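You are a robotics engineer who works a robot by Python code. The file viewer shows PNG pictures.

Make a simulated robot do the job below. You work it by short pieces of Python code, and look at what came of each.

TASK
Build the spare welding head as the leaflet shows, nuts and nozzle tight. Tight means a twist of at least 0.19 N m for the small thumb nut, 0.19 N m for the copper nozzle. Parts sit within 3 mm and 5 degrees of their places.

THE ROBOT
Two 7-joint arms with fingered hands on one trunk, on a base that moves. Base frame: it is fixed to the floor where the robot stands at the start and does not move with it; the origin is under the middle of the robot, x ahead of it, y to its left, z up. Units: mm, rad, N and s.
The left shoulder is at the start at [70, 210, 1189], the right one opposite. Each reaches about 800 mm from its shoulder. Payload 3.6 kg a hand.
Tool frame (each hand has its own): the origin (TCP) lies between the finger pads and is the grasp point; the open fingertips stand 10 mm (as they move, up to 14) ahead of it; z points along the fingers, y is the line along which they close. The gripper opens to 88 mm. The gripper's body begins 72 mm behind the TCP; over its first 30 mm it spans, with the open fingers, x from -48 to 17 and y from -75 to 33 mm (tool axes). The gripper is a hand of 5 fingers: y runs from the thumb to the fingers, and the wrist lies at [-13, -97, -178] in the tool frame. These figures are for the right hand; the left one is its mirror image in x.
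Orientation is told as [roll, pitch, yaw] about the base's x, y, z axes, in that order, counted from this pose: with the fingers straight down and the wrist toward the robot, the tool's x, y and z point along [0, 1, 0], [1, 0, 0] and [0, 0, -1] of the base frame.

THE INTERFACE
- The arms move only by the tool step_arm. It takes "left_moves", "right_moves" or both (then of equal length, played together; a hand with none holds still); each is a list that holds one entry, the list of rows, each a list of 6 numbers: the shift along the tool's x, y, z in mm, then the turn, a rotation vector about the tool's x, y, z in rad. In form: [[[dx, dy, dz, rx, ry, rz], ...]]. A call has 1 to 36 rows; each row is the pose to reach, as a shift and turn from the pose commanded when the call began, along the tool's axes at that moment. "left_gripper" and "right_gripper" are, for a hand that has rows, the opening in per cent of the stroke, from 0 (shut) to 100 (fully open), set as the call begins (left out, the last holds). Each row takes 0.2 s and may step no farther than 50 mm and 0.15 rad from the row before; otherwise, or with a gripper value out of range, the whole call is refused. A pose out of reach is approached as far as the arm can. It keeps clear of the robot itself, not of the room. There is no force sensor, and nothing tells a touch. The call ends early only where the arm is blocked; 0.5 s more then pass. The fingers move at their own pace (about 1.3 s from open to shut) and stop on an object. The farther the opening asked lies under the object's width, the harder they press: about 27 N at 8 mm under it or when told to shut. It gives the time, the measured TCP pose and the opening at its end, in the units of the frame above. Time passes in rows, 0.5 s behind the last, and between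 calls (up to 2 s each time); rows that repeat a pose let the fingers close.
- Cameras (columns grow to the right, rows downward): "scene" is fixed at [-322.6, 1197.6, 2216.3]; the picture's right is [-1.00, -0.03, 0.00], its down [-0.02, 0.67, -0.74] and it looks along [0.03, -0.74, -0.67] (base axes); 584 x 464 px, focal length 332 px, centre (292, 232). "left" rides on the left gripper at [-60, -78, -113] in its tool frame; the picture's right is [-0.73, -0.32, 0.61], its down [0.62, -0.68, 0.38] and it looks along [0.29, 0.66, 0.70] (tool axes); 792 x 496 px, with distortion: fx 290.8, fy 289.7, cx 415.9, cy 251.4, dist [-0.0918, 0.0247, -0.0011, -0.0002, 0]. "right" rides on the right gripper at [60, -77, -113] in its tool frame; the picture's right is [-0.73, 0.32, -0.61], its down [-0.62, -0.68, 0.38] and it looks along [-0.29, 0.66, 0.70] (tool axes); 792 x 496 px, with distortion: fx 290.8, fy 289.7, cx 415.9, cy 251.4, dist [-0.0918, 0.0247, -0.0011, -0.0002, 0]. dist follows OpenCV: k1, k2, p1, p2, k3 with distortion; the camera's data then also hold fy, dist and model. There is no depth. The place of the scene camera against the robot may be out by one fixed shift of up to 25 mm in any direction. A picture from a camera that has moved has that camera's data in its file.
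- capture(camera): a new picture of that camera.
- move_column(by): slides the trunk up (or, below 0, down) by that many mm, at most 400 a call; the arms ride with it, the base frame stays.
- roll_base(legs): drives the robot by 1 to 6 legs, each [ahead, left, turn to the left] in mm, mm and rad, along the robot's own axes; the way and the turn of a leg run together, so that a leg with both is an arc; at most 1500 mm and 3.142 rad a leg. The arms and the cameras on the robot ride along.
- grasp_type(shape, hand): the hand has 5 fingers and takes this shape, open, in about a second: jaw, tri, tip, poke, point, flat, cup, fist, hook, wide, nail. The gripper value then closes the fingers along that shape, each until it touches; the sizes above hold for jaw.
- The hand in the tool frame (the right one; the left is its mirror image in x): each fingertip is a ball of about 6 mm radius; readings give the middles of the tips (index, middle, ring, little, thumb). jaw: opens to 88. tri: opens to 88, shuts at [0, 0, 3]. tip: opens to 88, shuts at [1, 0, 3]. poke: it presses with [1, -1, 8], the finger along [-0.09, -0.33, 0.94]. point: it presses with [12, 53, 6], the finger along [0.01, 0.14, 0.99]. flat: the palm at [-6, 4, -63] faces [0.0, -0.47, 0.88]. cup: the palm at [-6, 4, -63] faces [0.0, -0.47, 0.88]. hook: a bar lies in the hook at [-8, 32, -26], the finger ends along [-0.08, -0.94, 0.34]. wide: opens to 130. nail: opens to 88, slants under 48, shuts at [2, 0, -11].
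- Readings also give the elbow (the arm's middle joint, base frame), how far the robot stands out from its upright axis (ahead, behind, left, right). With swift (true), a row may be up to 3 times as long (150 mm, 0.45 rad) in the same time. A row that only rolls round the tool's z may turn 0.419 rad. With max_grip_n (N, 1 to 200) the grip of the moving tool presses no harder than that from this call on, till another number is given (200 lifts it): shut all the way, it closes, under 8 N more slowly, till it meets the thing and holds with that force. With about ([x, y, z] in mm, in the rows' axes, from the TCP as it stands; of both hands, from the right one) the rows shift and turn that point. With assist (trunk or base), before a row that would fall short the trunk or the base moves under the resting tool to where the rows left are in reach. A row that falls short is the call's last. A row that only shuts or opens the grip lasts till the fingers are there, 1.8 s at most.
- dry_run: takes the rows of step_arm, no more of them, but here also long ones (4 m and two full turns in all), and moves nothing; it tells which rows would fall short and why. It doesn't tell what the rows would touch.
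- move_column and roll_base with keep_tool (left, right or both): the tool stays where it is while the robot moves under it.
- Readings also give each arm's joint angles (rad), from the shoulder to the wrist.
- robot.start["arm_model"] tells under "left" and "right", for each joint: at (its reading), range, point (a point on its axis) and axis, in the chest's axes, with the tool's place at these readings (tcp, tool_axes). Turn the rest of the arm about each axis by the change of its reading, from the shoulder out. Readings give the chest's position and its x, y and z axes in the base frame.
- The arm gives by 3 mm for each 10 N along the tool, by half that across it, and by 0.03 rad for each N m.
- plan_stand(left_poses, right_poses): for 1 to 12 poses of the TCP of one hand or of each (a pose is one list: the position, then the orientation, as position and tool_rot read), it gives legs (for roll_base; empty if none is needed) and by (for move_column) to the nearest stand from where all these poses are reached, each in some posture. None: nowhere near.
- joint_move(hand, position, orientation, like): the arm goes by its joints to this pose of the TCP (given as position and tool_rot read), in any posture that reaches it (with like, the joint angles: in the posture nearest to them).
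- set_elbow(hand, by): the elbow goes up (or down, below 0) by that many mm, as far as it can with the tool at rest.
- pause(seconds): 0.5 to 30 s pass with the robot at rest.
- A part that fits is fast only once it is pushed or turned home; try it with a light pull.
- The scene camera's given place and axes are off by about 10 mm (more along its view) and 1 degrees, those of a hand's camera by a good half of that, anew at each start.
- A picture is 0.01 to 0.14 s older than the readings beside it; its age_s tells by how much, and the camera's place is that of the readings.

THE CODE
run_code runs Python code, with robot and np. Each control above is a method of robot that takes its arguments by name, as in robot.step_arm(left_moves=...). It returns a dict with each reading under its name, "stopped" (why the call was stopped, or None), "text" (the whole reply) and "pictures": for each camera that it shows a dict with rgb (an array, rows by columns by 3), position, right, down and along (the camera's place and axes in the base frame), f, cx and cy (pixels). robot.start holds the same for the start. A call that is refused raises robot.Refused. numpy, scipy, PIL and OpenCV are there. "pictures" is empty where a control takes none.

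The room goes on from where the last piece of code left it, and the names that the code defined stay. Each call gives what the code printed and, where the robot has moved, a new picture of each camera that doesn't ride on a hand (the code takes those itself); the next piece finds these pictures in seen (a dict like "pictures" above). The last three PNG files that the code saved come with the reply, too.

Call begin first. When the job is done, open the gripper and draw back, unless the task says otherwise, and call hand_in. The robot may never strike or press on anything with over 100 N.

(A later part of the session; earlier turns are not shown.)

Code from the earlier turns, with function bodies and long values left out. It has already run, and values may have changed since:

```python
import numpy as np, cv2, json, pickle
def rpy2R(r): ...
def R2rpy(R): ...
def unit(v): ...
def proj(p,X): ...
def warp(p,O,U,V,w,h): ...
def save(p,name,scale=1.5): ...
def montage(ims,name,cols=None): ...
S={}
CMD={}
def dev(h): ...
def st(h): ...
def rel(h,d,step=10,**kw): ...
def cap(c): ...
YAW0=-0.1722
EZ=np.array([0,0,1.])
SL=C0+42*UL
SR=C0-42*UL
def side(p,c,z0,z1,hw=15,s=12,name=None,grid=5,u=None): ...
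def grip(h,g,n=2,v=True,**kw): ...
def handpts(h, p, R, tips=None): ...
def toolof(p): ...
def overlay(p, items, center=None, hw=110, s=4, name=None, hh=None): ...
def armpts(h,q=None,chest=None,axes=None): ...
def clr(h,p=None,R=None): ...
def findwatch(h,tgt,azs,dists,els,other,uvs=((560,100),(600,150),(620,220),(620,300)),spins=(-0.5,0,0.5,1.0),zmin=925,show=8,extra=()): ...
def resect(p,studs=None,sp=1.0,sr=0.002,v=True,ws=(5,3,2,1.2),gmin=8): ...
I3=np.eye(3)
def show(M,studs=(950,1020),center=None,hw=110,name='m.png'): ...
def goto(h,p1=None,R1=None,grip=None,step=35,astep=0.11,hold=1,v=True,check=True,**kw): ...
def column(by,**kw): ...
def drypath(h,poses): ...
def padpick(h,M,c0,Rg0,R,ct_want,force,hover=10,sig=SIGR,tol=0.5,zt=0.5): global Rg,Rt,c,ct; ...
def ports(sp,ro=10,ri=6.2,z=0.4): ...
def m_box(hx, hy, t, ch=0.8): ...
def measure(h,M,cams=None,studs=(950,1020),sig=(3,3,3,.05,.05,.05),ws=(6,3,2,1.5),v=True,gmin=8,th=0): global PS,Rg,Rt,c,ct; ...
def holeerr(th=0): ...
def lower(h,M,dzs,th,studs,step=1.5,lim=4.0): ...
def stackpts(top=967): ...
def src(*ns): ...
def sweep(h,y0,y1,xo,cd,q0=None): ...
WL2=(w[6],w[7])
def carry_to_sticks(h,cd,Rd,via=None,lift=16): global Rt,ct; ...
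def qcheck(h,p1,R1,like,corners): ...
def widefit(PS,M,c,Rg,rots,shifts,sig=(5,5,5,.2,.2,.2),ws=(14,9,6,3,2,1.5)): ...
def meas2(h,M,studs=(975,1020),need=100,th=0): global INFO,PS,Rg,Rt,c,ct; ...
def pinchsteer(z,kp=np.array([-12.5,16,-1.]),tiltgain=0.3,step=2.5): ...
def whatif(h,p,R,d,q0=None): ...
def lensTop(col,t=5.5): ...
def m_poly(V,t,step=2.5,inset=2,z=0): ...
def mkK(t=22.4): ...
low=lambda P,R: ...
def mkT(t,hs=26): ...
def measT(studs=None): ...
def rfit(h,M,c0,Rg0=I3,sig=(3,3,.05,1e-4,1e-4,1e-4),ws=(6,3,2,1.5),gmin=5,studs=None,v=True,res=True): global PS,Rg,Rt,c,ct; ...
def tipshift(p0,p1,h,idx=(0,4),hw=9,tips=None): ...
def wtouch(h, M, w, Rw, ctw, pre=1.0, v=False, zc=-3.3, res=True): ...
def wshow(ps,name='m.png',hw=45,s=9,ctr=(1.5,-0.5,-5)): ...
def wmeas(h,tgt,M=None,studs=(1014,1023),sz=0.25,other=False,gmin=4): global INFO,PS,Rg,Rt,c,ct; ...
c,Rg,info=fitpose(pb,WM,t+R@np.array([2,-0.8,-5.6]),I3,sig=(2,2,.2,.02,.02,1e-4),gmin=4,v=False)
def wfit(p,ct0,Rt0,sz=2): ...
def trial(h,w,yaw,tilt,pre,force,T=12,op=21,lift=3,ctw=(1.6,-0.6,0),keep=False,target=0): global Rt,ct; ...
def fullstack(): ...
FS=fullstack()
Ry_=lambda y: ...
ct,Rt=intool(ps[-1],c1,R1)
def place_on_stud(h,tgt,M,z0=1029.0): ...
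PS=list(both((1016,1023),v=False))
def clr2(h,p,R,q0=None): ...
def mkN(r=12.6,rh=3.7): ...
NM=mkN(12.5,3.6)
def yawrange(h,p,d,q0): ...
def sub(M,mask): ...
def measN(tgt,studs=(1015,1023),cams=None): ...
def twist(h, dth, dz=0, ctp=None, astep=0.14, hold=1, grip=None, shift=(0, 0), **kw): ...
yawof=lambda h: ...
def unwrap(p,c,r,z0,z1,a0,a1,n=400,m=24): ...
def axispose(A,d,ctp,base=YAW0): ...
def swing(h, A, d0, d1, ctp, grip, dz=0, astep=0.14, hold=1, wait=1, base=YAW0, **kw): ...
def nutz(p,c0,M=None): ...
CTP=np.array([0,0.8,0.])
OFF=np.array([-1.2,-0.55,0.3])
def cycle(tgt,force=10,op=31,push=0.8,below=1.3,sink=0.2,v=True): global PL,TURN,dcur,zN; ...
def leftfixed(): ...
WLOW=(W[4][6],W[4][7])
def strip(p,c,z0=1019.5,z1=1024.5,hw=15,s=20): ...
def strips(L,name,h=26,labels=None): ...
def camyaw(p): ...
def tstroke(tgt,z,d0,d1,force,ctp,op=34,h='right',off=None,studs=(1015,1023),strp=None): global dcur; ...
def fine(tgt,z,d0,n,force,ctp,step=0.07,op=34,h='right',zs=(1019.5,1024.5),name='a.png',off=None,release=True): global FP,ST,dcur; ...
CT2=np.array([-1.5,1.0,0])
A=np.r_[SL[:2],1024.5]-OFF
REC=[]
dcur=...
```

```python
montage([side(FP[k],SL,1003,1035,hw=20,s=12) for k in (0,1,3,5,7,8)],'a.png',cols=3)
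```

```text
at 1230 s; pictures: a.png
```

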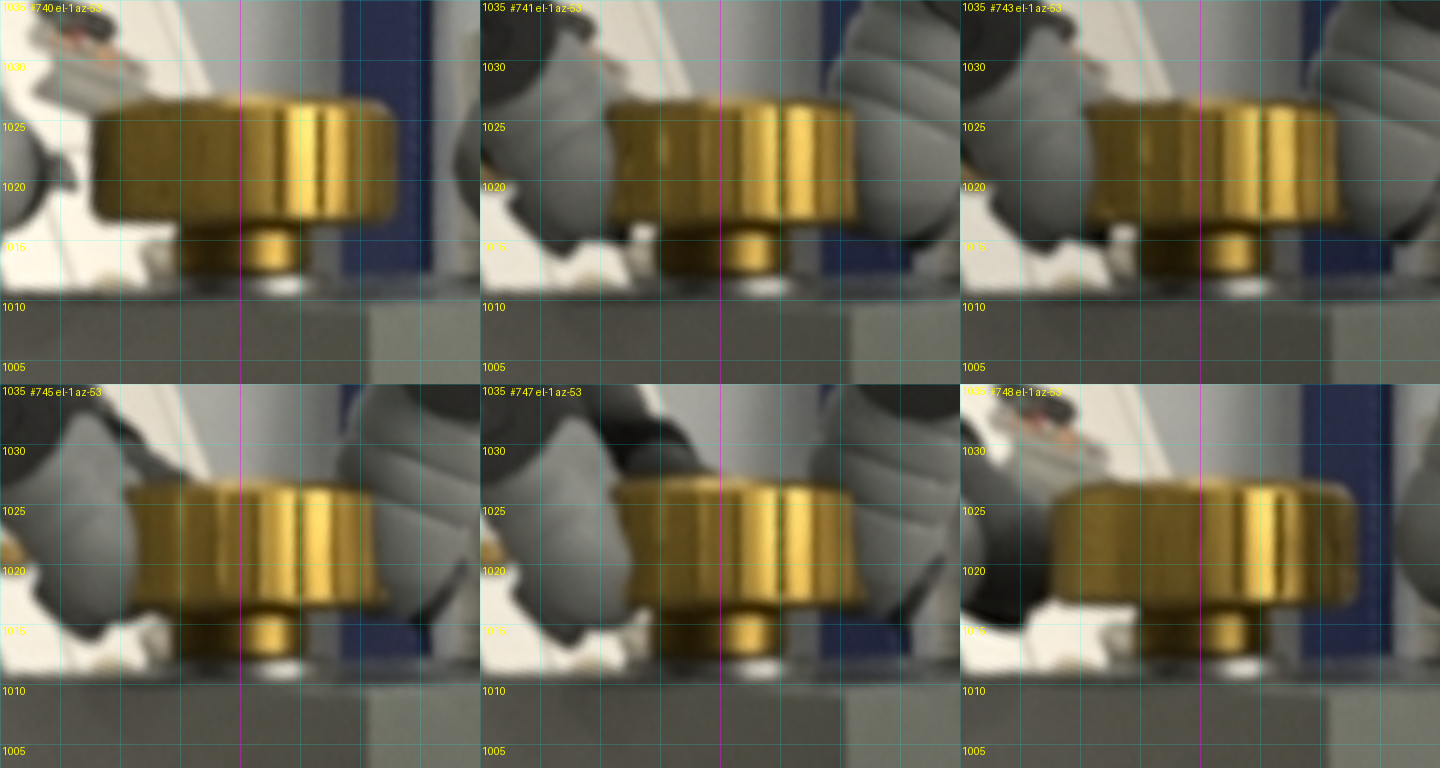

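```python
rel('right',[0,0,45],step=12)
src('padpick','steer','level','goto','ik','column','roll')
print(S.get('chest'), {k:v for k,v in S.items() if 'chest' in k or 'base' in k})
print(WL2)
N2=np.array([746.9,230.7,892.5])
for yaw in (0,0.4,0.8,1.2,1.6):
    print(yaw,clr2('right',N2,[0,0,yaw]))
```

```text
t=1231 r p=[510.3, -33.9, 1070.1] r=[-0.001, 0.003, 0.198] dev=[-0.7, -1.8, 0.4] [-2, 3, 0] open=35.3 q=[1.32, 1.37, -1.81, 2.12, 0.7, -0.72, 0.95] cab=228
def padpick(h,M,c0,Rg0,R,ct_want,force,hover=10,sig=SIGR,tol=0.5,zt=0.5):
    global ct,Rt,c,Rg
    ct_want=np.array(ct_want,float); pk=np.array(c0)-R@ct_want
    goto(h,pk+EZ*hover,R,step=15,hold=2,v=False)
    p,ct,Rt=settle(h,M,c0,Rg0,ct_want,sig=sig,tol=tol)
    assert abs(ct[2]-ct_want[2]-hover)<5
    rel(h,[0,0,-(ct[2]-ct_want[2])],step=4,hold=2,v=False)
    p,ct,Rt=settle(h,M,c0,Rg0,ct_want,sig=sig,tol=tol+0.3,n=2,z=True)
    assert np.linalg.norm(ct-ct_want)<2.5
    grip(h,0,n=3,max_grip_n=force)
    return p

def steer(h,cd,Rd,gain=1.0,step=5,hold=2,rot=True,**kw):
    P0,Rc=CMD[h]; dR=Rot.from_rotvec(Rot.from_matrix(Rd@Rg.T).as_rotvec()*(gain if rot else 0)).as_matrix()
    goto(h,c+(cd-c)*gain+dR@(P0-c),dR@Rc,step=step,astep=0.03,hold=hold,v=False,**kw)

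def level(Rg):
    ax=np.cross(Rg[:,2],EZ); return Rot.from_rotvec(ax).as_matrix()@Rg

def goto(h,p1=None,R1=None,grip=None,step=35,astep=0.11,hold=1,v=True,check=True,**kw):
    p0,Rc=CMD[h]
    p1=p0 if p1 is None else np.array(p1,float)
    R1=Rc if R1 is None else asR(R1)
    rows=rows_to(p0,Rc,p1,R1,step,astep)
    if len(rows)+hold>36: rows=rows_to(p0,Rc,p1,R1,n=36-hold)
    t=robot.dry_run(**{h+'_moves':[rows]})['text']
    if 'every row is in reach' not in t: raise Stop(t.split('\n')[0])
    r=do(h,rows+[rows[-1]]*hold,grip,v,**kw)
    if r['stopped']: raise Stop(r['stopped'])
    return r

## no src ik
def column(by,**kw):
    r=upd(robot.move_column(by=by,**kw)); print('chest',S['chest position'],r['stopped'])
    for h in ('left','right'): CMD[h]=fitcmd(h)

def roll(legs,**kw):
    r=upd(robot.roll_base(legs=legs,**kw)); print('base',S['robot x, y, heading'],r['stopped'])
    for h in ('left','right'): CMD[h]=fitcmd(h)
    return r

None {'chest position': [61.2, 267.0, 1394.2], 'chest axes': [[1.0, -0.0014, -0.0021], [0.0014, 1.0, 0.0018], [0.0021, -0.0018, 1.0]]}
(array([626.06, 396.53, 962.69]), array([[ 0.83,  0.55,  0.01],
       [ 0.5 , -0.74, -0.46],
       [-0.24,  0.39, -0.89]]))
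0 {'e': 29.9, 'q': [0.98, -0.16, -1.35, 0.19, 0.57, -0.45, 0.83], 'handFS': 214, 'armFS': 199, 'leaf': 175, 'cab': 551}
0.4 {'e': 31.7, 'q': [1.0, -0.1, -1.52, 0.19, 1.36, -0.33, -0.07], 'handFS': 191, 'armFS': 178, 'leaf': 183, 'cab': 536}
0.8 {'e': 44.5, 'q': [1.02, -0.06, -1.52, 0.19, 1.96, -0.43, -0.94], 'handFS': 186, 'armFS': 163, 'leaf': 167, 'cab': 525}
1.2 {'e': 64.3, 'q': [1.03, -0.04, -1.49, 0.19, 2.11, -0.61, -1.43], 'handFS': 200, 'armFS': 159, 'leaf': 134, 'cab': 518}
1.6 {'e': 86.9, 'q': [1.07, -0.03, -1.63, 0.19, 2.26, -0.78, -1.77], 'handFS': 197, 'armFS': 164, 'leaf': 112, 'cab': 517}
at 1231 s; pictures: scene
```

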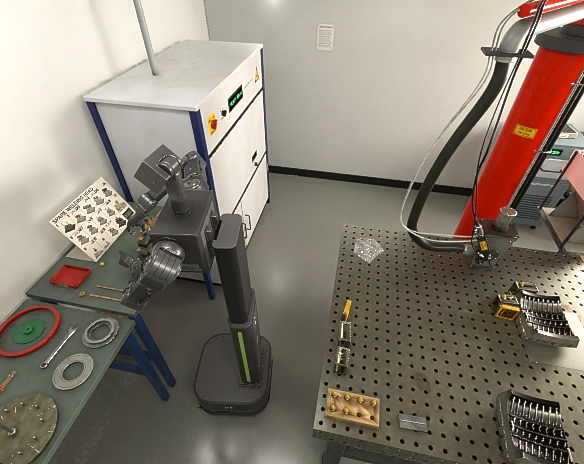

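```python
P,R=CMD['left']
goto('left',P+[0,120,60],R,step=30,hold=0)
print(clr('left',[560,520,1080],rpy2R([-0.3,-0.4,0.0])))
goto('left',[560,520,1080],rpy2R([-0.3,-0.4,0.0]),step=40,hold=0)
for dz in (-90,-120):
    print(whatif('right',N2,[0,0,0.2],np.array([0,0,dz])), whatif('right',[680,130,1030],[0,0,0.2],np.array([0,0,dz])))
print(clr('right',[680,130,1140],[0,0,0.2]))
```

```text
t=1232 l p=[561.3, 174.6, 1033.3] r=[-0.517, -0.693, -0.213] dev=[0.8, 0.8, 2.5] [4, -2, -2] open=37.0 q=[0.72, 0.4, -1.54, 1.62, 2.27, 0.68, -0.97]
{'arm_stud': 570, 'hand_stud': 530, 'leaf': 578, 'other': 440, 'cab': 965, 'ik': 0.0, 'q': [1.25, 1.28, -1.91, 2.07, 2.82, 0.57, -1.06]}
t=1236 l p=[562.4, 521.7, 1078.4] r=[-0.302, -0.399, -0.003] dev=[2.4, 1.7, -1.6] [-2, 1, -4] open=37.0 q=[1.09, 1.3, -1.73, 2.06, 2.87, 0.54, -1.14]
{'e': 0.0, 'q': [1.17, 0.02, -1.63, 0.54, 1.04, -0.61, 0.6], 'stud': 146, 'leaf': 180, 'cabA': 504, 'cabH': 673} {'e': 0.0, 'q': [1.45, 0.66, -1.69, 1.54, 0.97, -0.91, 0.91], 'stud': 169, 'leaf': 164, 'cabA': 316, 'cabH': 563}
{'e': 0.0, 'q': [1.23, 0.1, -1.65, 0.71, 1.01, -0.69, 0.7], 'stud': 120, 'leaf': 180, 'cabA': 482, 'cabH': 673} {'e': 0.0, 'q': [1.5, 0.67, -1.68, 1.56, 1.03, -0.96, 0.89], 'stud': 162, 'leaf': 164, 'cabA': 313, 'cabH': 563}
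{'arm_stud': 250, 'hand_stud': 230, 'leaf': 213, 'other': 324, 'cab': 314, 'ik': 0.0, 'q': [1.49, 0.67, -1.68, 1.56, 1.01, -0.94, 0.9]}
at 1235 s; pictures: scene
```

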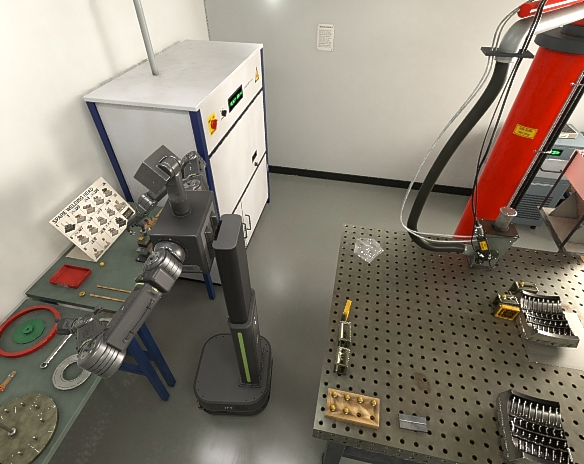

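```python
goto('right',[560,20,1095],[0,0,0.2],step=35,hold=0)
goto('right',[700,200,1060],[0,0,0.2],45/0.88,step=40,hold=0)
column(-105,keep_tool='both'); print(st('left')); print(st('right'))
goto('right',N2+[0,0,55],[0,0,0.2],step=30,hold=2)
p=cap('right'); u=proj(p,N2[None])[0]
save(p,'a.png'); overlay(p,[(NM,N2,I3)],center=N2,hw=50,s=8,name='b.png')
```

```text
t=1237 r p=[561.6, 19.7, 1094.5] r=[-0.003, 0.003, 0.198] dev=[1.6, -0.3, -0.5] [-4, 2, -2] open=35.3 q=[1.43, 1.16, -1.81, 2.03, 0.79, -0.83, 1.0] cab=260
t=1239 r p=[700.1, 201.1, 1058.3] r=[-0.002, 0.007, 0.198] dev=[0.1, 1.1, -1.7] [-3, 6, -2] open=44.0 q=[1.36, 0.4, -1.75, 1.29, 0.89, -0.84, 1.01] cab=459
chest [61.4, 270.1, 1348.2] None
left cmd-meas [-0.72 -0.1   0.01] [2.66 1.56 3.57] rms 0.4696149146267442
right cmd-meas [-1.48 -1.39 -0.46] [ 0.37 -0.44  0.14] rms 0.4579351771322534
t=1240 l p=[563.3, 522.5, 1078.4] r=[-0.304, -0.4, -0.003] dev=[0.7, 0.1, -0.0] [-3, -2, -4] open=37.0 q=[1.9, 1.25, -2.52, 2.15, 2.86, 0.58, -0.92]
t=1240 r p=[700.5, 200.8, 1058.6] r=[-0.003, 0.002, 0.2] dev=[1.5, 1.4, 0.5] [0, 0, 0] open=44.0 q=[1.45, 0.44, -1.73, 1.37, 0.95, -0.92, 1.0] cab=451
t=1243 r p=[748.2, 230.5, 948.2] r=[0.004, 0.001, 0.202] dev=[1.3, -0.2, 0.7] [4, 2, 2] open=44.0 q=[1.21, 0.07, -1.69, 0.65, 1.04, -0.63, 0.68] cab=558
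at 1243 s; pictures: scene, a.png, b.png
```

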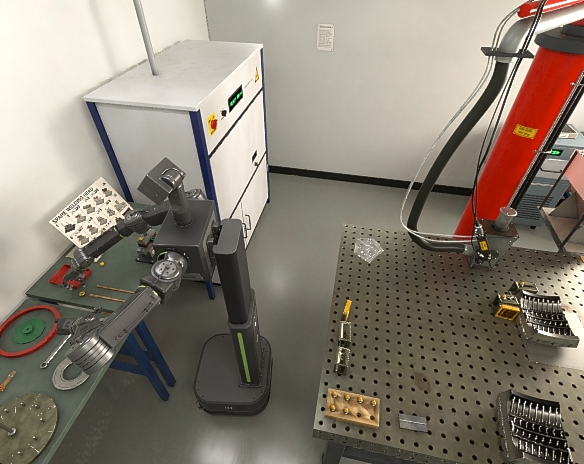

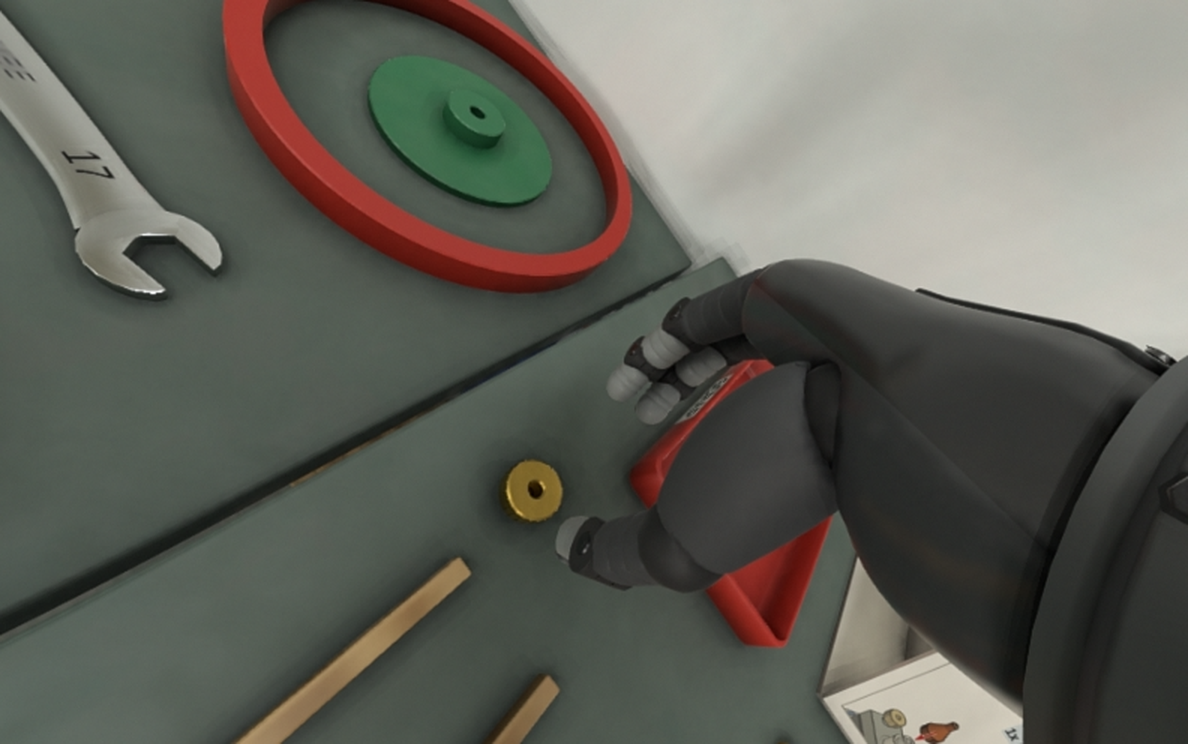

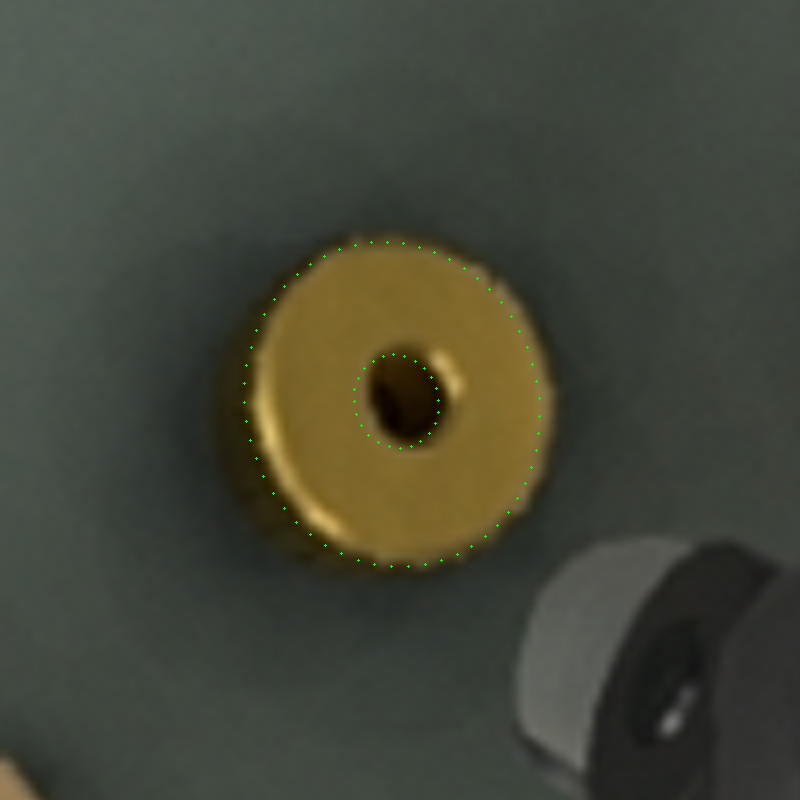

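```python
N2=np.array([747.2,230.3,893.3])
grip('right',38/0.88,1,v=False)
p=padpick('right',NM,N2,I3,rpy2R([0,0,0.2]),[-0.7,0.5,-0.5],10,sig=(3,3,0.5,1e-4,1e-4,1e-4))
print(ct)
p=cap('right'); overlay(p,[(NM,c,Rg)],center=c,hw=60,s=7,name='b.png')
```

```text
Traceback (most recent call last):
  File "code232", line 3, in <module>
    p=padpick('right',NM,N2,I3,rpy2R([0,0,0.2]),[-0.7,0.5,-0.5],10,sig=(3,3,0.5,1e-4,1e-4,1e-4))
  File "code83", line 6, in padpick
    goto(h,pk+EZ*hover,R,step=15,hold=2,v=False)
    ~~~~^^^^^^^^^^^^^^^^^^^^^^^^^^^^^^^^^^^^^^^^
  File "code81", line 10, in goto
    if 'every row is in reach' not in t: raise Stop(t.split('\n')[0])
                                         ^^^^^^^^^^^^^^^^^^^^^^^^^^^^
Stop: right hand would fall short: row 3 (row 3: the arm is stretched; short by 5.0 mm and 0.0 rad; the last pose is in reach with the trunk moved by -150.0 mm; with assist the robot looks for a place from which the rows are in reach)
at 1244 s; pictures: scene
```

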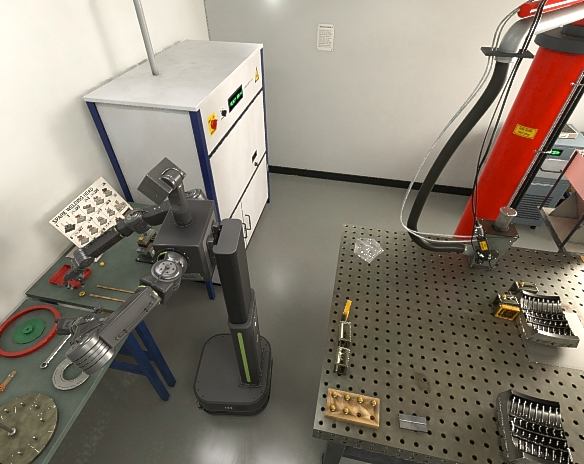

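```python
H=handpts('left',*CMD['left']); A_=armpts('left'); print((H[0][:,2]-H[1]).min(),(A_[0][:,2]-A_[1]).min())
column(-70,keep_tool='right'); print(st('left')); print(st('right')); print(clr('right',N2,[0,0,0.2]))
p=padpick('right',NM,N2,I3,rpy2R([0,0,0.2]),[-0.7,0.5,-0.5],10,sig=(3,3,0.5,1e-4,1e-4,1e-4))
print(ct)
p=cap('right'); t,R=toolof(p); c=t+R@ct; overlay(p,[(NM,c,I3)],center=c,hw=60,s=7,name='b.png')
```

```text
1070.9179778079786 1115.257731548602
chest [62.3, 269.5, 1279.5] None
left cmd-meas [0.68 1.3  0.01] [2.66 1.56 3.57] rms 0.46961491462674254
right cmd-meas [ 0.98  0.55 -0.44] [-2.4   1.   -0.89] rms 0.4710178735486225
t=1246 l p=[561.9, 521.1, 1008.4] r=[-0.304, -0.4, -0.003] dev=[-0.7, -1.3, -0.0] [-3, -2, -4] open=37.0 q=[1.9, 1.24, -2.53, 2.15, 2.85, 0.59, -0.91]
t=1246 r p=[746.8, 229.5, 948.1] r=[0.002, -0.001, 0.202] dev=[-1.0, -0.5, 0.4] [2, -1, 1] open=37.8 q=[1.35, 0.2, -1.72, 0.92, 1.04, -0.78, 0.8] cab=523
{'arm_stud': 127, 'hand_stud': 216, 'leaf': 179, 'other': 231, 'cab': 484, 'ik': 0.0, 'q': [1.25, 0.1, -1.72, 0.7, 1.06, -0.66, 0.72]}
 settle [0.14 1.76 9.42] [-0.  -0.   0.2] {'n': 80, 'inl': 74, 'med': 0.16, 'bias': 0.19}
 settle [-0.55  0.92  9.37] [-0.  -0.   0.2] {'n': 80, 'inl': 74, 'med': 0.16, 'bias': 0.16}
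 settle [-1.07  1.34 -0.87] [-0.  -0.   0.2] {'n': 80, 'inl': 75, 'med': 0.13, 'bias': 0.26}
 settle [-0.52 -0.41 -0.71] [-0.  -0.   0.2] {'n': 80, 'inl': 72, 'med': 0.13, 'bias': 0.13}
open 14.8 [[8.0, 11.6, 4.4], [-7.3, 13.0, 2.8], [-21.1, -5.6, -51.2], [-30.2, -7.1, -54.9], [-0.2, -18.0, 2.8]] dev [-0.6  0.4 -0.4]
[-0.52 -0.41 -0.71]
at 1251 s; pictures: scene, b.png
```

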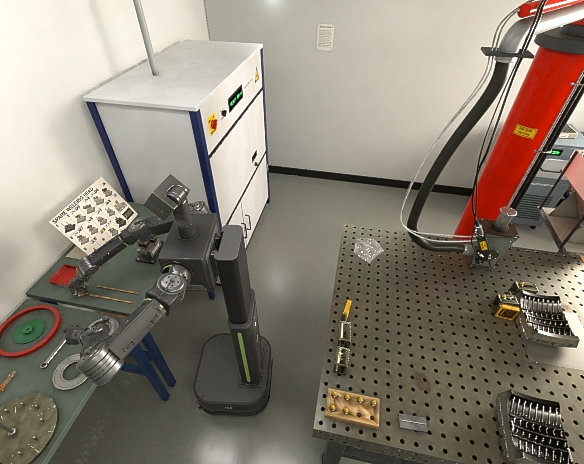

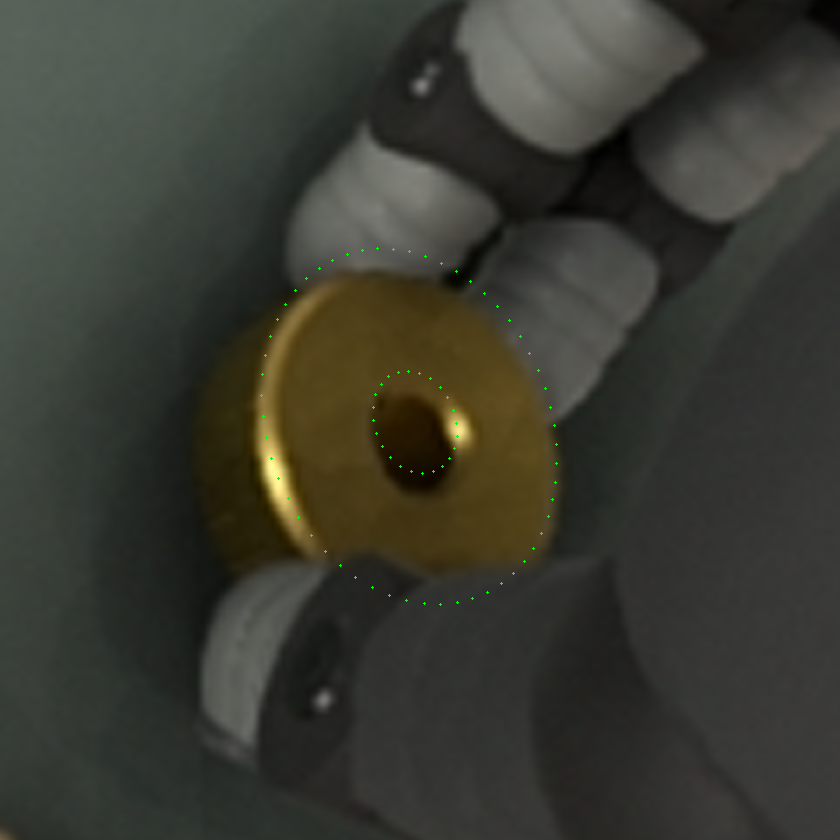

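```python
rel('right',[0,0,30],step=8,hold=0); rel('right',[-20,-10,70],step=25,hold=0)
column(115); print(st('right')); print(st('left'))
goto('right',[680,150,1110],[0,0,0.1],step=30,hold=0)
goto('right',np.r_[SR[:2],1075],[0,0,YAW0+0.5],step=30,hold=1)
other=[FS]+[handpts('right',*axispose(np.r_[SR[:2],1025.],d,CTP,YAW0)) for d in (-0.6,0.1,0.85)]+[armpts('right')]
W=findwatch('left',np.r_[SR[:2],1020],azs=(2.0,2.3,2.6,2.9),dists=(150,180),els=(0.1,0.3),other=other,uvs=((560,100),(600,150),(620,220),(620,300)),spins=(-0.5,0,0.5),show=14)
```

```text
t=1252 r p=[749.5, 230.8, 922.7] r=[0.002, -0.001, 0.2] dev=[1.0, -1.0, -0.6] [2, -1, 0] open=14.9 q=[1.29, 0.15, -1.69, 0.82, 1.02, -0.73, 0.76] cab=534
t=1253 r p=[728.2, 222.5, 992.5] r=[0.002, -0.001, 0.202] dev=[-0.3, 0.7, -0.8] [2, -1, 2] open=14.9 q=[1.44, 0.32, -1.71, 1.17, 1.02, -0.88, 0.9] cab=486
chest [62.7, 270.4, 1392.5] None
left cmd-meas [ 0.68 -0.8   1.11] [2.66 0.56 3.57] rms 0.46961491462674065
right cmd-meas [-0.34  0.38  0.65] [-1.19 -3.67 -2.63] rms 0.38595978810258774
t=1255 r p=[728.8, 220.8, 1107.0] r=[0.002, 0.001, 0.202] dev=[0.3, -0.4, -0.7] [1, 4, 3] open=14.8 q=[1.44, 0.31, -1.71, 1.17, 1.03, -0.88, 0.9] cab=487
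t=1255 l p=[561.9, 523.2, 1122.3] r=[-0.304, -0.399, -0.003] dev=[-0.7, 0.8, -1.1] [-3, -1, -4] open=37.0 q=[1.91, 1.24, -2.54, 2.16, 2.86, 0.58, -0.91]
t=1256 r p=[679.0, 150.6, 1110.8] r=[0.0, 0.0, 0.102] dev=[-1.0, 0.6, 0.8] [0, 0, 2] open=15.0 q=[1.48, 0.6, -1.75, 1.55, 0.91, -0.97, 1.12] cab=402
t=1260 r p=[496.9, -117.4, 1074.8] r=[0.001, -0.001, 0.329] dev=[0.2, -0.7, -0.2] [1, -1, 1] open=15.6 q=[1.39, 1.56, -1.85, 1.96, 1.23, -0.51, 0.22] cab=206
0 38 (2.0, 180, 0.1, (560, 100), 0.5) [ 561.63   -4.88 1018.28] [ 0.28 -0.7  -1.  ] [ 0.94 -0.21 -1.83  1.02  2.45  0.65 -1.41]
1 33 (2.0, 180, 0.1, (600, 150), 0.5) [ 560.57  -10.74 1031.09] [ 0.15 -0.87 -0.92] [ 0.89 -0.2  -1.81  0.98  2.11  0.66 -1.05]
2 32 (2.3, 180, 0.1, (560, 100), 0.5) [ 525.68    9.33 1018.28] [ 0.28 -0.7  -0.7 ] [ 0.77 -0.25 -1.74  1.12  2.49  1.05 -1.61]
3 28 (2.3, 180, 0.1, (600, 150), 0.5) [ 526.4     3.42 1031.09] [ 0.15 -0.87 -0.62] [ 0.74 -0.23 -1.74  1.1   2.26  1.02 -1.37]
4 28 (2.0, 180, 0.1, (620, 220), 0.5) [ 554.86  -22.32 1050.05] [ 0.04 -1.05 -0.92] [ 0.83 -0.22 -1.75  0.87  1.65  0.67 -0.63]
5 25 (2.0, 180, 0.3, (600, 150), 0.5) [ 562.07  -14.01 1044.73] [ 0.21 -0.67 -0.96] [ 1.03 -0.21 -1.84  1.1   2.65  0.64 -1.47]
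at 1260 s; pictures: scene
```

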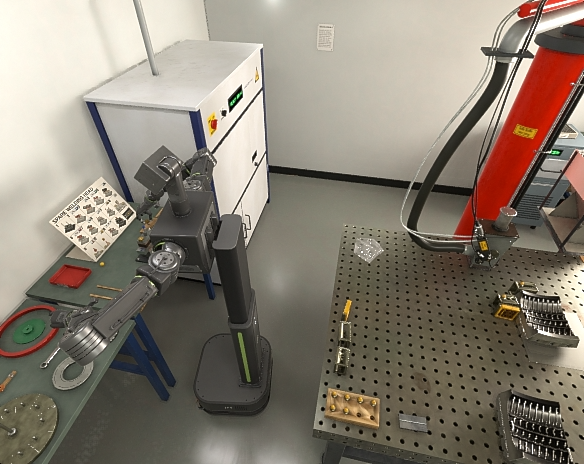

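```python
goto('left',WLOW[0]+[0,120,62],WLOW[1],step=40,hold=0)
goto('left',WLOW[0]+[0,0,14],WLOW[1],step=25,hold=2)
print(clr('left'))
rel('right',[0,0,-25],step=8,hold=2)
Rt=CMD['right'][1].T@I3
measN(SR); show(NM,center=c-EZ*10,hw=60)
```

```text
t=1263 l p=[559.8, 172.5, 1033.9] r=[-0.523, -0.691, -0.211] dev=[-0.7, -1.3, 1.1] [0, 1, -4] open=37.0 q=[1.13, 0.32, -2.06, 1.65, 2.4, 0.98, -0.62]
t=1265 l p=[557.6, 54.4, 984.0] r=[-0.523, -0.691, -0.211] dev=[-2.9, 0.6, -0.8] [0, 1, -4] open=37.0 q=[0.88, -0.06, -1.91, 1.13, 2.32, 0.85, -0.64]
{'arm_stud': 142, 'hand_stud': 91, 'leaf': 232, 'other': 162, 'cab': 562}
t=1267 r p=[496.8, -117.9, 1049.7] r=[0.002, -0.001, 0.329] dev=[0.1, -1.2, -0.3] [2, 0, 1] open=14.5 q=[1.34, 1.52, -1.87, 1.93, 1.16, -0.45, 0.28] cab=207
t=1267.4 o=14.5 err [  -1.35   -3.4  1049.78] up [-0.047, 0.057] ct [-1.73 -1.83 -1.06] tool-cmd [-0.18 -1.17 -1.26] {'n': 75, 'inl': 47, 'med': 0.28, 'bias': -0.18}
at 1267 s; pictures: scene, m.png
```

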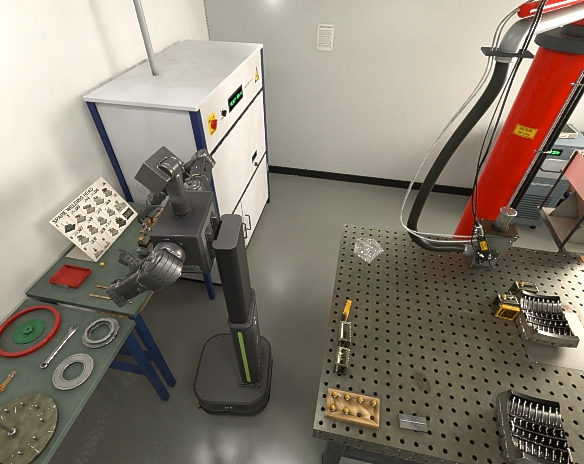

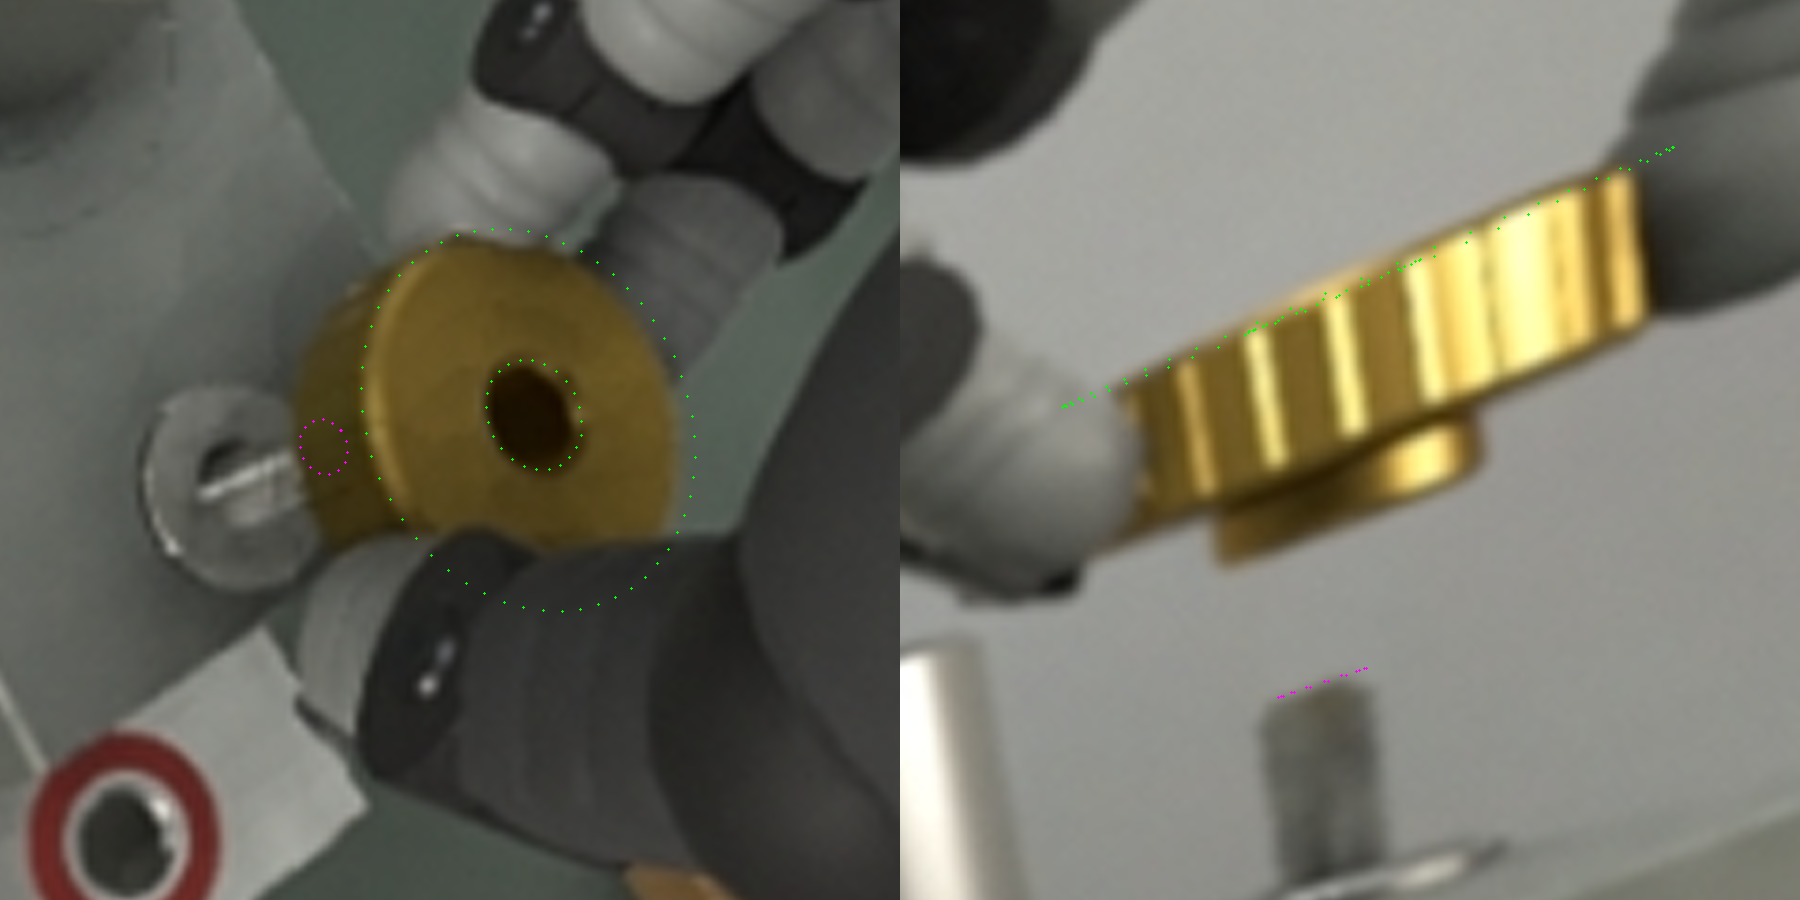

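```python
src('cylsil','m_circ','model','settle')
print(NM[0] if False else [np.round(np.hypot(*m[0][:, :2].T).mean(),2) if isinstance(m,(list,tuple)) else None for m in [NM]] if False else '')
print(type(NM), NM.keys() if hasattr(NM,'keys') else len(NM))
montage([side(PS[1],SR,1005,1058,hw=24,s=14),side(PS[0],SR,1005,1058,hw=24,s=14)],'a.png')
```

```text
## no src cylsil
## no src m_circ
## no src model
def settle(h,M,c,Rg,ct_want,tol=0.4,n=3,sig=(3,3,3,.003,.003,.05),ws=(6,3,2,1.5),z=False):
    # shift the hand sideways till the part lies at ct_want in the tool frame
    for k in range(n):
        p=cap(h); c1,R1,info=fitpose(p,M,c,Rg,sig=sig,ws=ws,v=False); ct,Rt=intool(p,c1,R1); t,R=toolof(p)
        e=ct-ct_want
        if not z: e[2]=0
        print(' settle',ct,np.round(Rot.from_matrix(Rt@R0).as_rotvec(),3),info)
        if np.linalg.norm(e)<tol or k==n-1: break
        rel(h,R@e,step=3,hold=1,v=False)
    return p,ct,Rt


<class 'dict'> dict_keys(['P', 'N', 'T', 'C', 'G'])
at 1267 s; pictures: a.png
```

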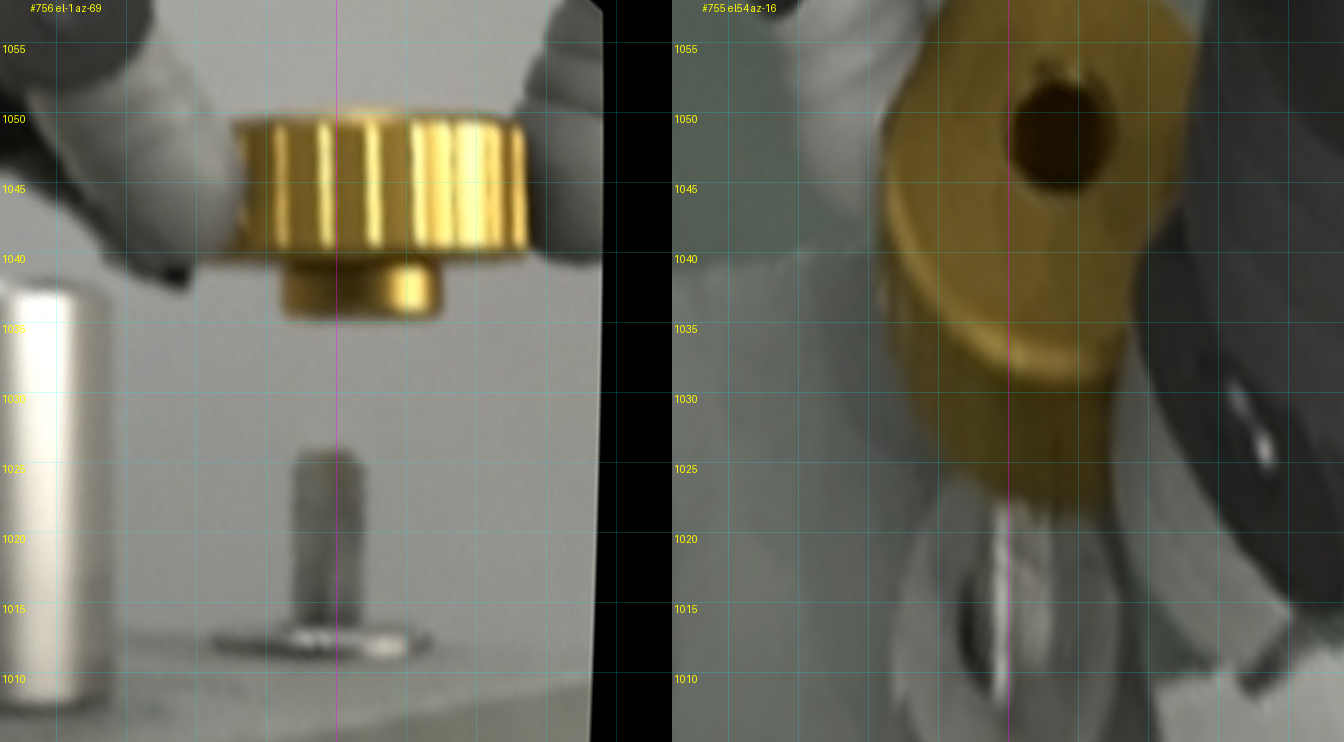

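```python
def sv2(tgt,z0,z1,hw=22,s=14,name='a.png',studs=(1015,1023),cams=('left','right')):
    global PS
    PS=[resect(cap(k),studs,v=False) for k in cams]
    for k,p in zip(cams,PS):
        d=np.r_[tgt[:2],0]-p['position']; d[2]=0; d=unit(d); print(k,'u',np.round([d[1],-d[0]],3))
    t,R=toolof(PS[-1]); print('tool',t-np.r_[tgt[:2],0],'o',S[cams[-1]+'_opening'],'dev',np.round(dev(cams[-1])[0],1))
    montage([side(p,tgt,z0,z1,hw=hw,s=s) for p in PS],name)
rel('right',[1.6,2.6,-6],step=3,hold=2)
sv2(SR,1005,1058)
```

```text
t=1268 r p=[498.4, -114.4, 1043.7] r=[0.002, -0.001, 0.329] dev=[0.1, -0.3, -0.3] [2, 0, 1] open=14.4 q=[1.33, 1.51, -1.88, 1.92, 1.13, -0.44, 0.32] cab=209
left u [-0.93 -0.36]
right u [-0.32 -0.95]
tool [   1.3     1.7  1043.39] o 14.4 dev [ 0.1 -0.3 -0.3]
at 1269 s; pictures: scene, a.png
```

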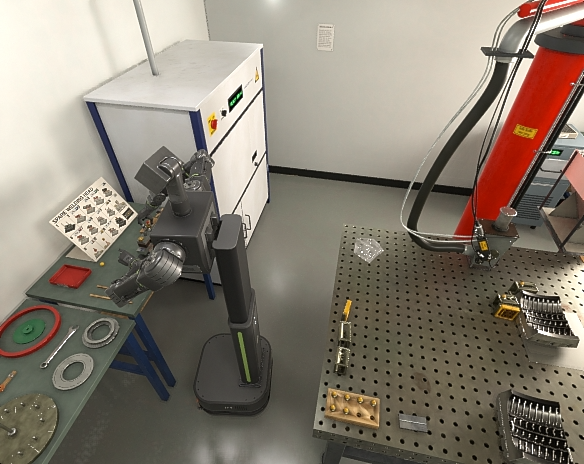

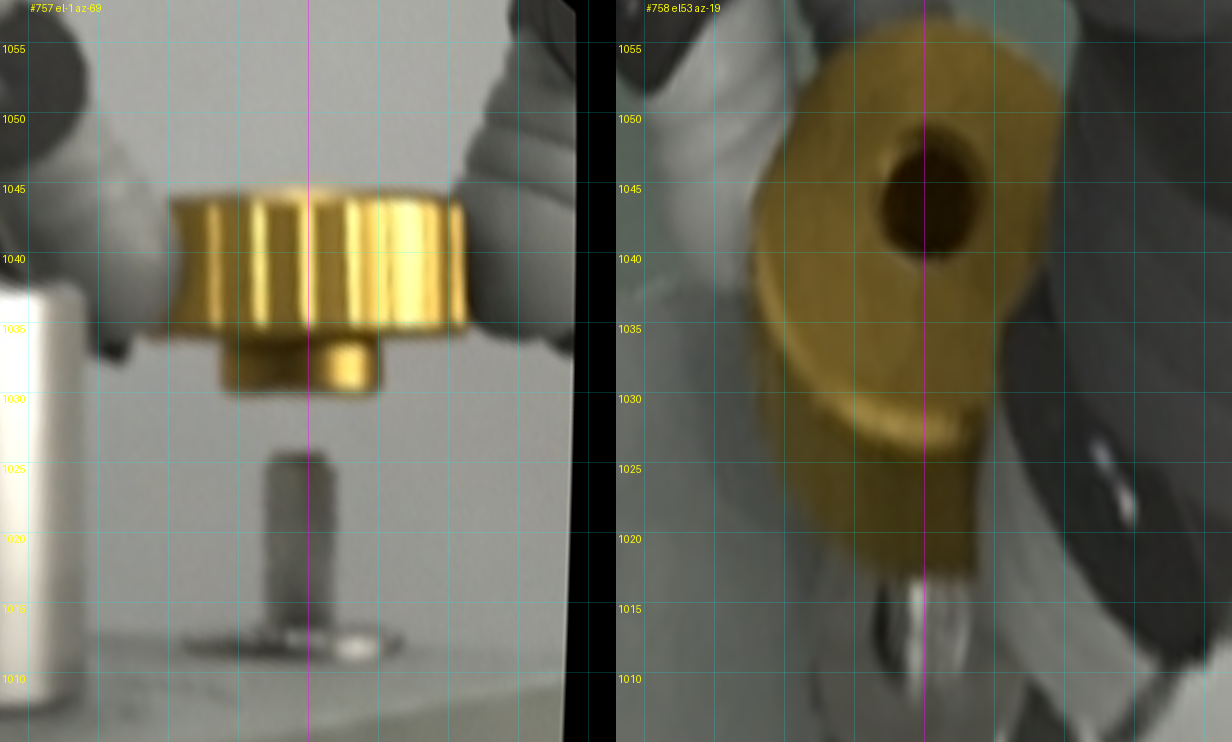

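```python
rel('right',[0,0,-7],step=2,hold=2)
sv2(SR,1005,1050)
```

```text
t=1270 r p=[498.3, -115.7, 1037.6] r=[0.002, -0.001, 0.329] dev=[0.0, -1.6, 0.6] [2, 0, 1] open=14.4 q=[1.32, 1.5, -1.88, 1.91, 1.12, -0.42, 0.33] cab=211
left u [-0.93 -0.36]
right u [-0.32 -0.95]
tool [   1.6     1.94 1037.21] o 14.4 dev [ 0.  -1.6  0.6]
at 1270 s; pictures: scene, a.png
```

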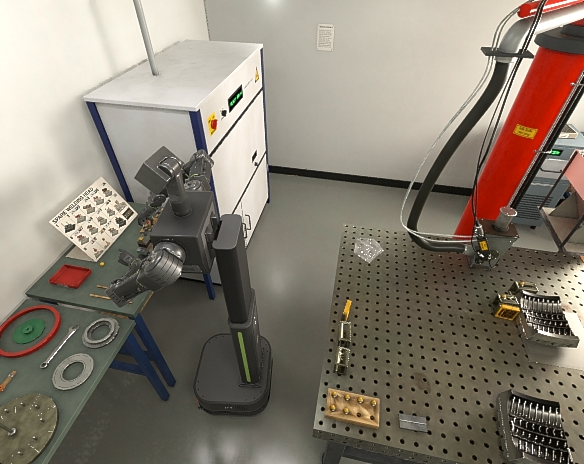

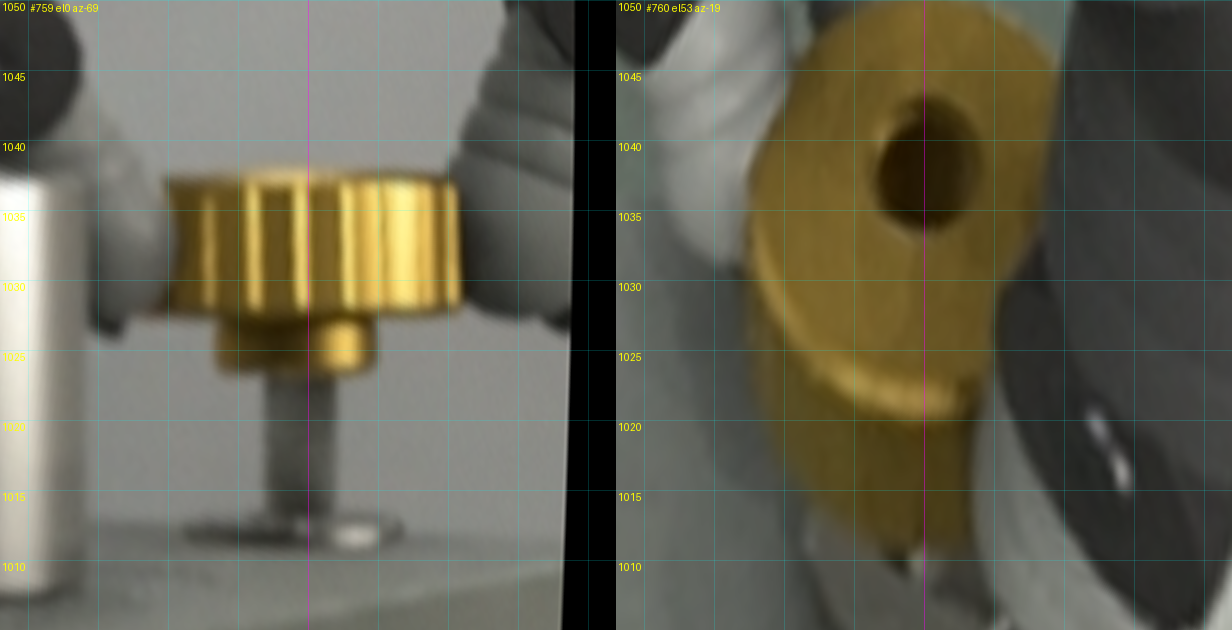

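```python
rel('right',[0,-0.2,-8.3],step=2,hold=2)
sv2(SR,1005,1045)
t,R=toolof(PS[1]); print('ctp', R.T@(np.r_[SR[:2],t[2]]-t), 'off', t-CMD['right'][0])
```

```text
t=1271 r p=[498.2, -115.1, 1030.2] r=[-0.001, -0.003, 0.325] dev=[-0.1, -0.8, 1.5] [0, -3, -3] open=14.8 q=[1.3, 1.48, -1.89, 1.9, 1.09, -0.4, 0.35] cab=215
left u [-0.93 -0.36]
right u [-0.32 -0.95]
tool [   1.46    1.84 1029.24] o 14.8 dev [-0.1 -0.8  1.5]
ctp [-1.27 -1.98 -0.01] off [-0.14 -0.56  0.54]
at 1271 s; pictures: scene, a.png
```

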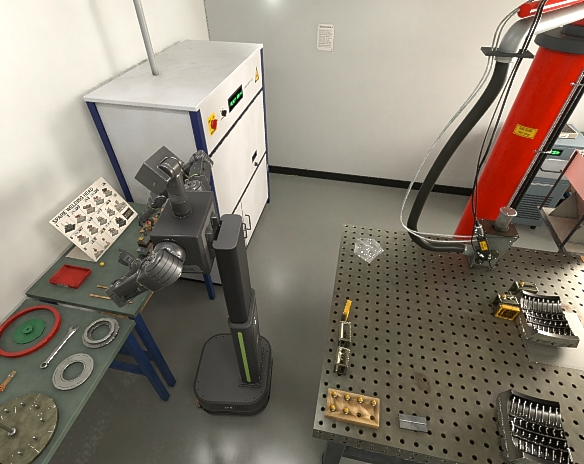

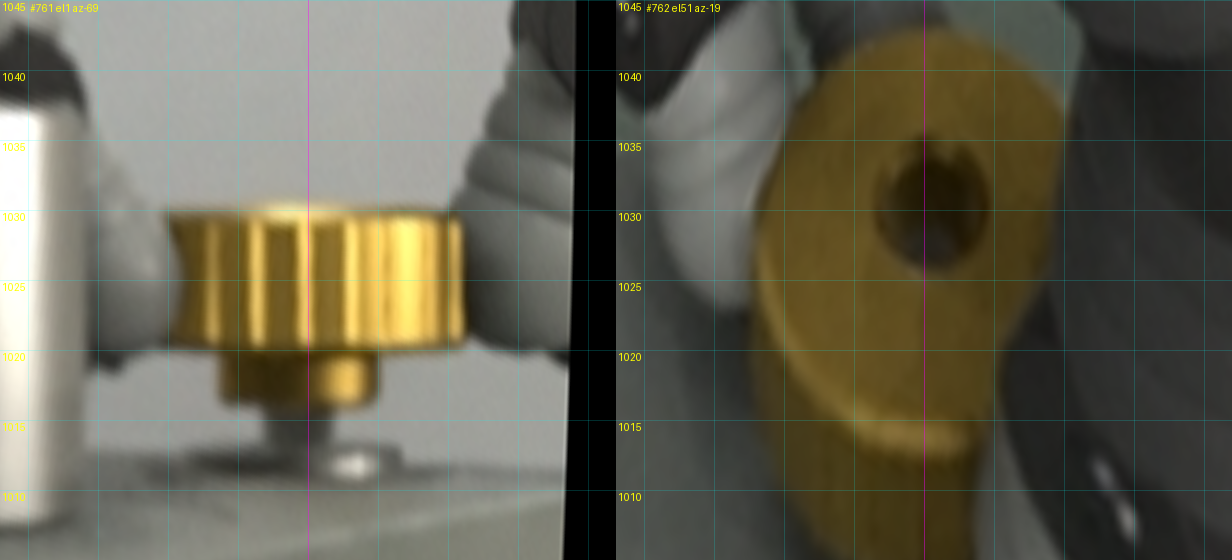

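```python
LREF=dict(PS[0]); LREF.pop('f32',None)
def topz(p,tgt,z0=1022,z1=1036,hw=3,s=20):
    c_=np.array([tgt[0],tgt[1],0.]); d=c_-p['position']; d[2]=0; d=unit(d); u=np.array([d[1],-d[0],0])
    im=warp(p,c_-u*hw+EZ*z1,u/s,-EZ/s,int(2*hw*s),int((z1-z0)*s)).astype(float).mean(1)
    y=(im[:,0]-im[:,2])/(im.sum(1)+1); lo=np.median(y[:20]); hi=np.median(y[-30:]); k=np.argmax(y>(lo+hi)/2)
    return z1-(k-1+((lo+hi)/2-y[k-1])/(y[k]-y[k-1]))/s
print(topz(LREF,SR))
CTP=np.array([-1.27,-1.98,0]); OFF=np.array([-0.14,-0.56,0.3])
A=CMD['right'][0]+CMD['right'][1]@CTP; dcur=yawof('right')-YAW0 if False else R2rpy(CMD['right'][1])[2]-YAW0; print(dcur,A)
A[2]-=0.8
FP=[LREF]; LB=['0']
for k in range(18):
    swing('right',A-EZ*0.011*k,dcur,dcur-0.07,CTP,None,wait=0,hold=0); dcur-=0.07
    FP.append(leftfixed()); LB.append(f'{dcur:.2f}')
    if k%3==2: print(LB[-1],round(topz(FP[-1],SR),2),S['right_opening'],np.round(dev('right')[0],1))
    if np.linalg.norm(dev('right')[0])>4: break
strips([strip(p,SR,1022.5,1027.5) for p in FP],'a.png',labels=LB)
print(st('right'))
```

```text
1029.776280706723
0.4999999999999999 [ 496.79 -116.15 1028.7 ]
0.29 1029.74 14.3 [ 0.2 -1.1  1. ]
0.08 1029.55 14.2 [ 0.  -0.9  1.2]
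-0.13 1029.33 14.5 [ 1.8 -0.5  1.5]
-0.34 1029.23 15.0 [1.5 0.  1.2]
-0.55 1030.45 15.5 [1.  0.1 1.7]
-0.76 1036.07 15.5 [1.  0.1 1.6]
t=1284 r p=[500.0, -116.9, 1029.3] r=[0.005, 0.003, -0.933] dev=[1.0, 0.1, 1.6] [5, -2, -1] open=15.5 q=[1.12, 1.26, -1.68, 2.02, 0.55, -1.36, 1.98] cab=243
at 1284 s; pictures: scene, a.png
```

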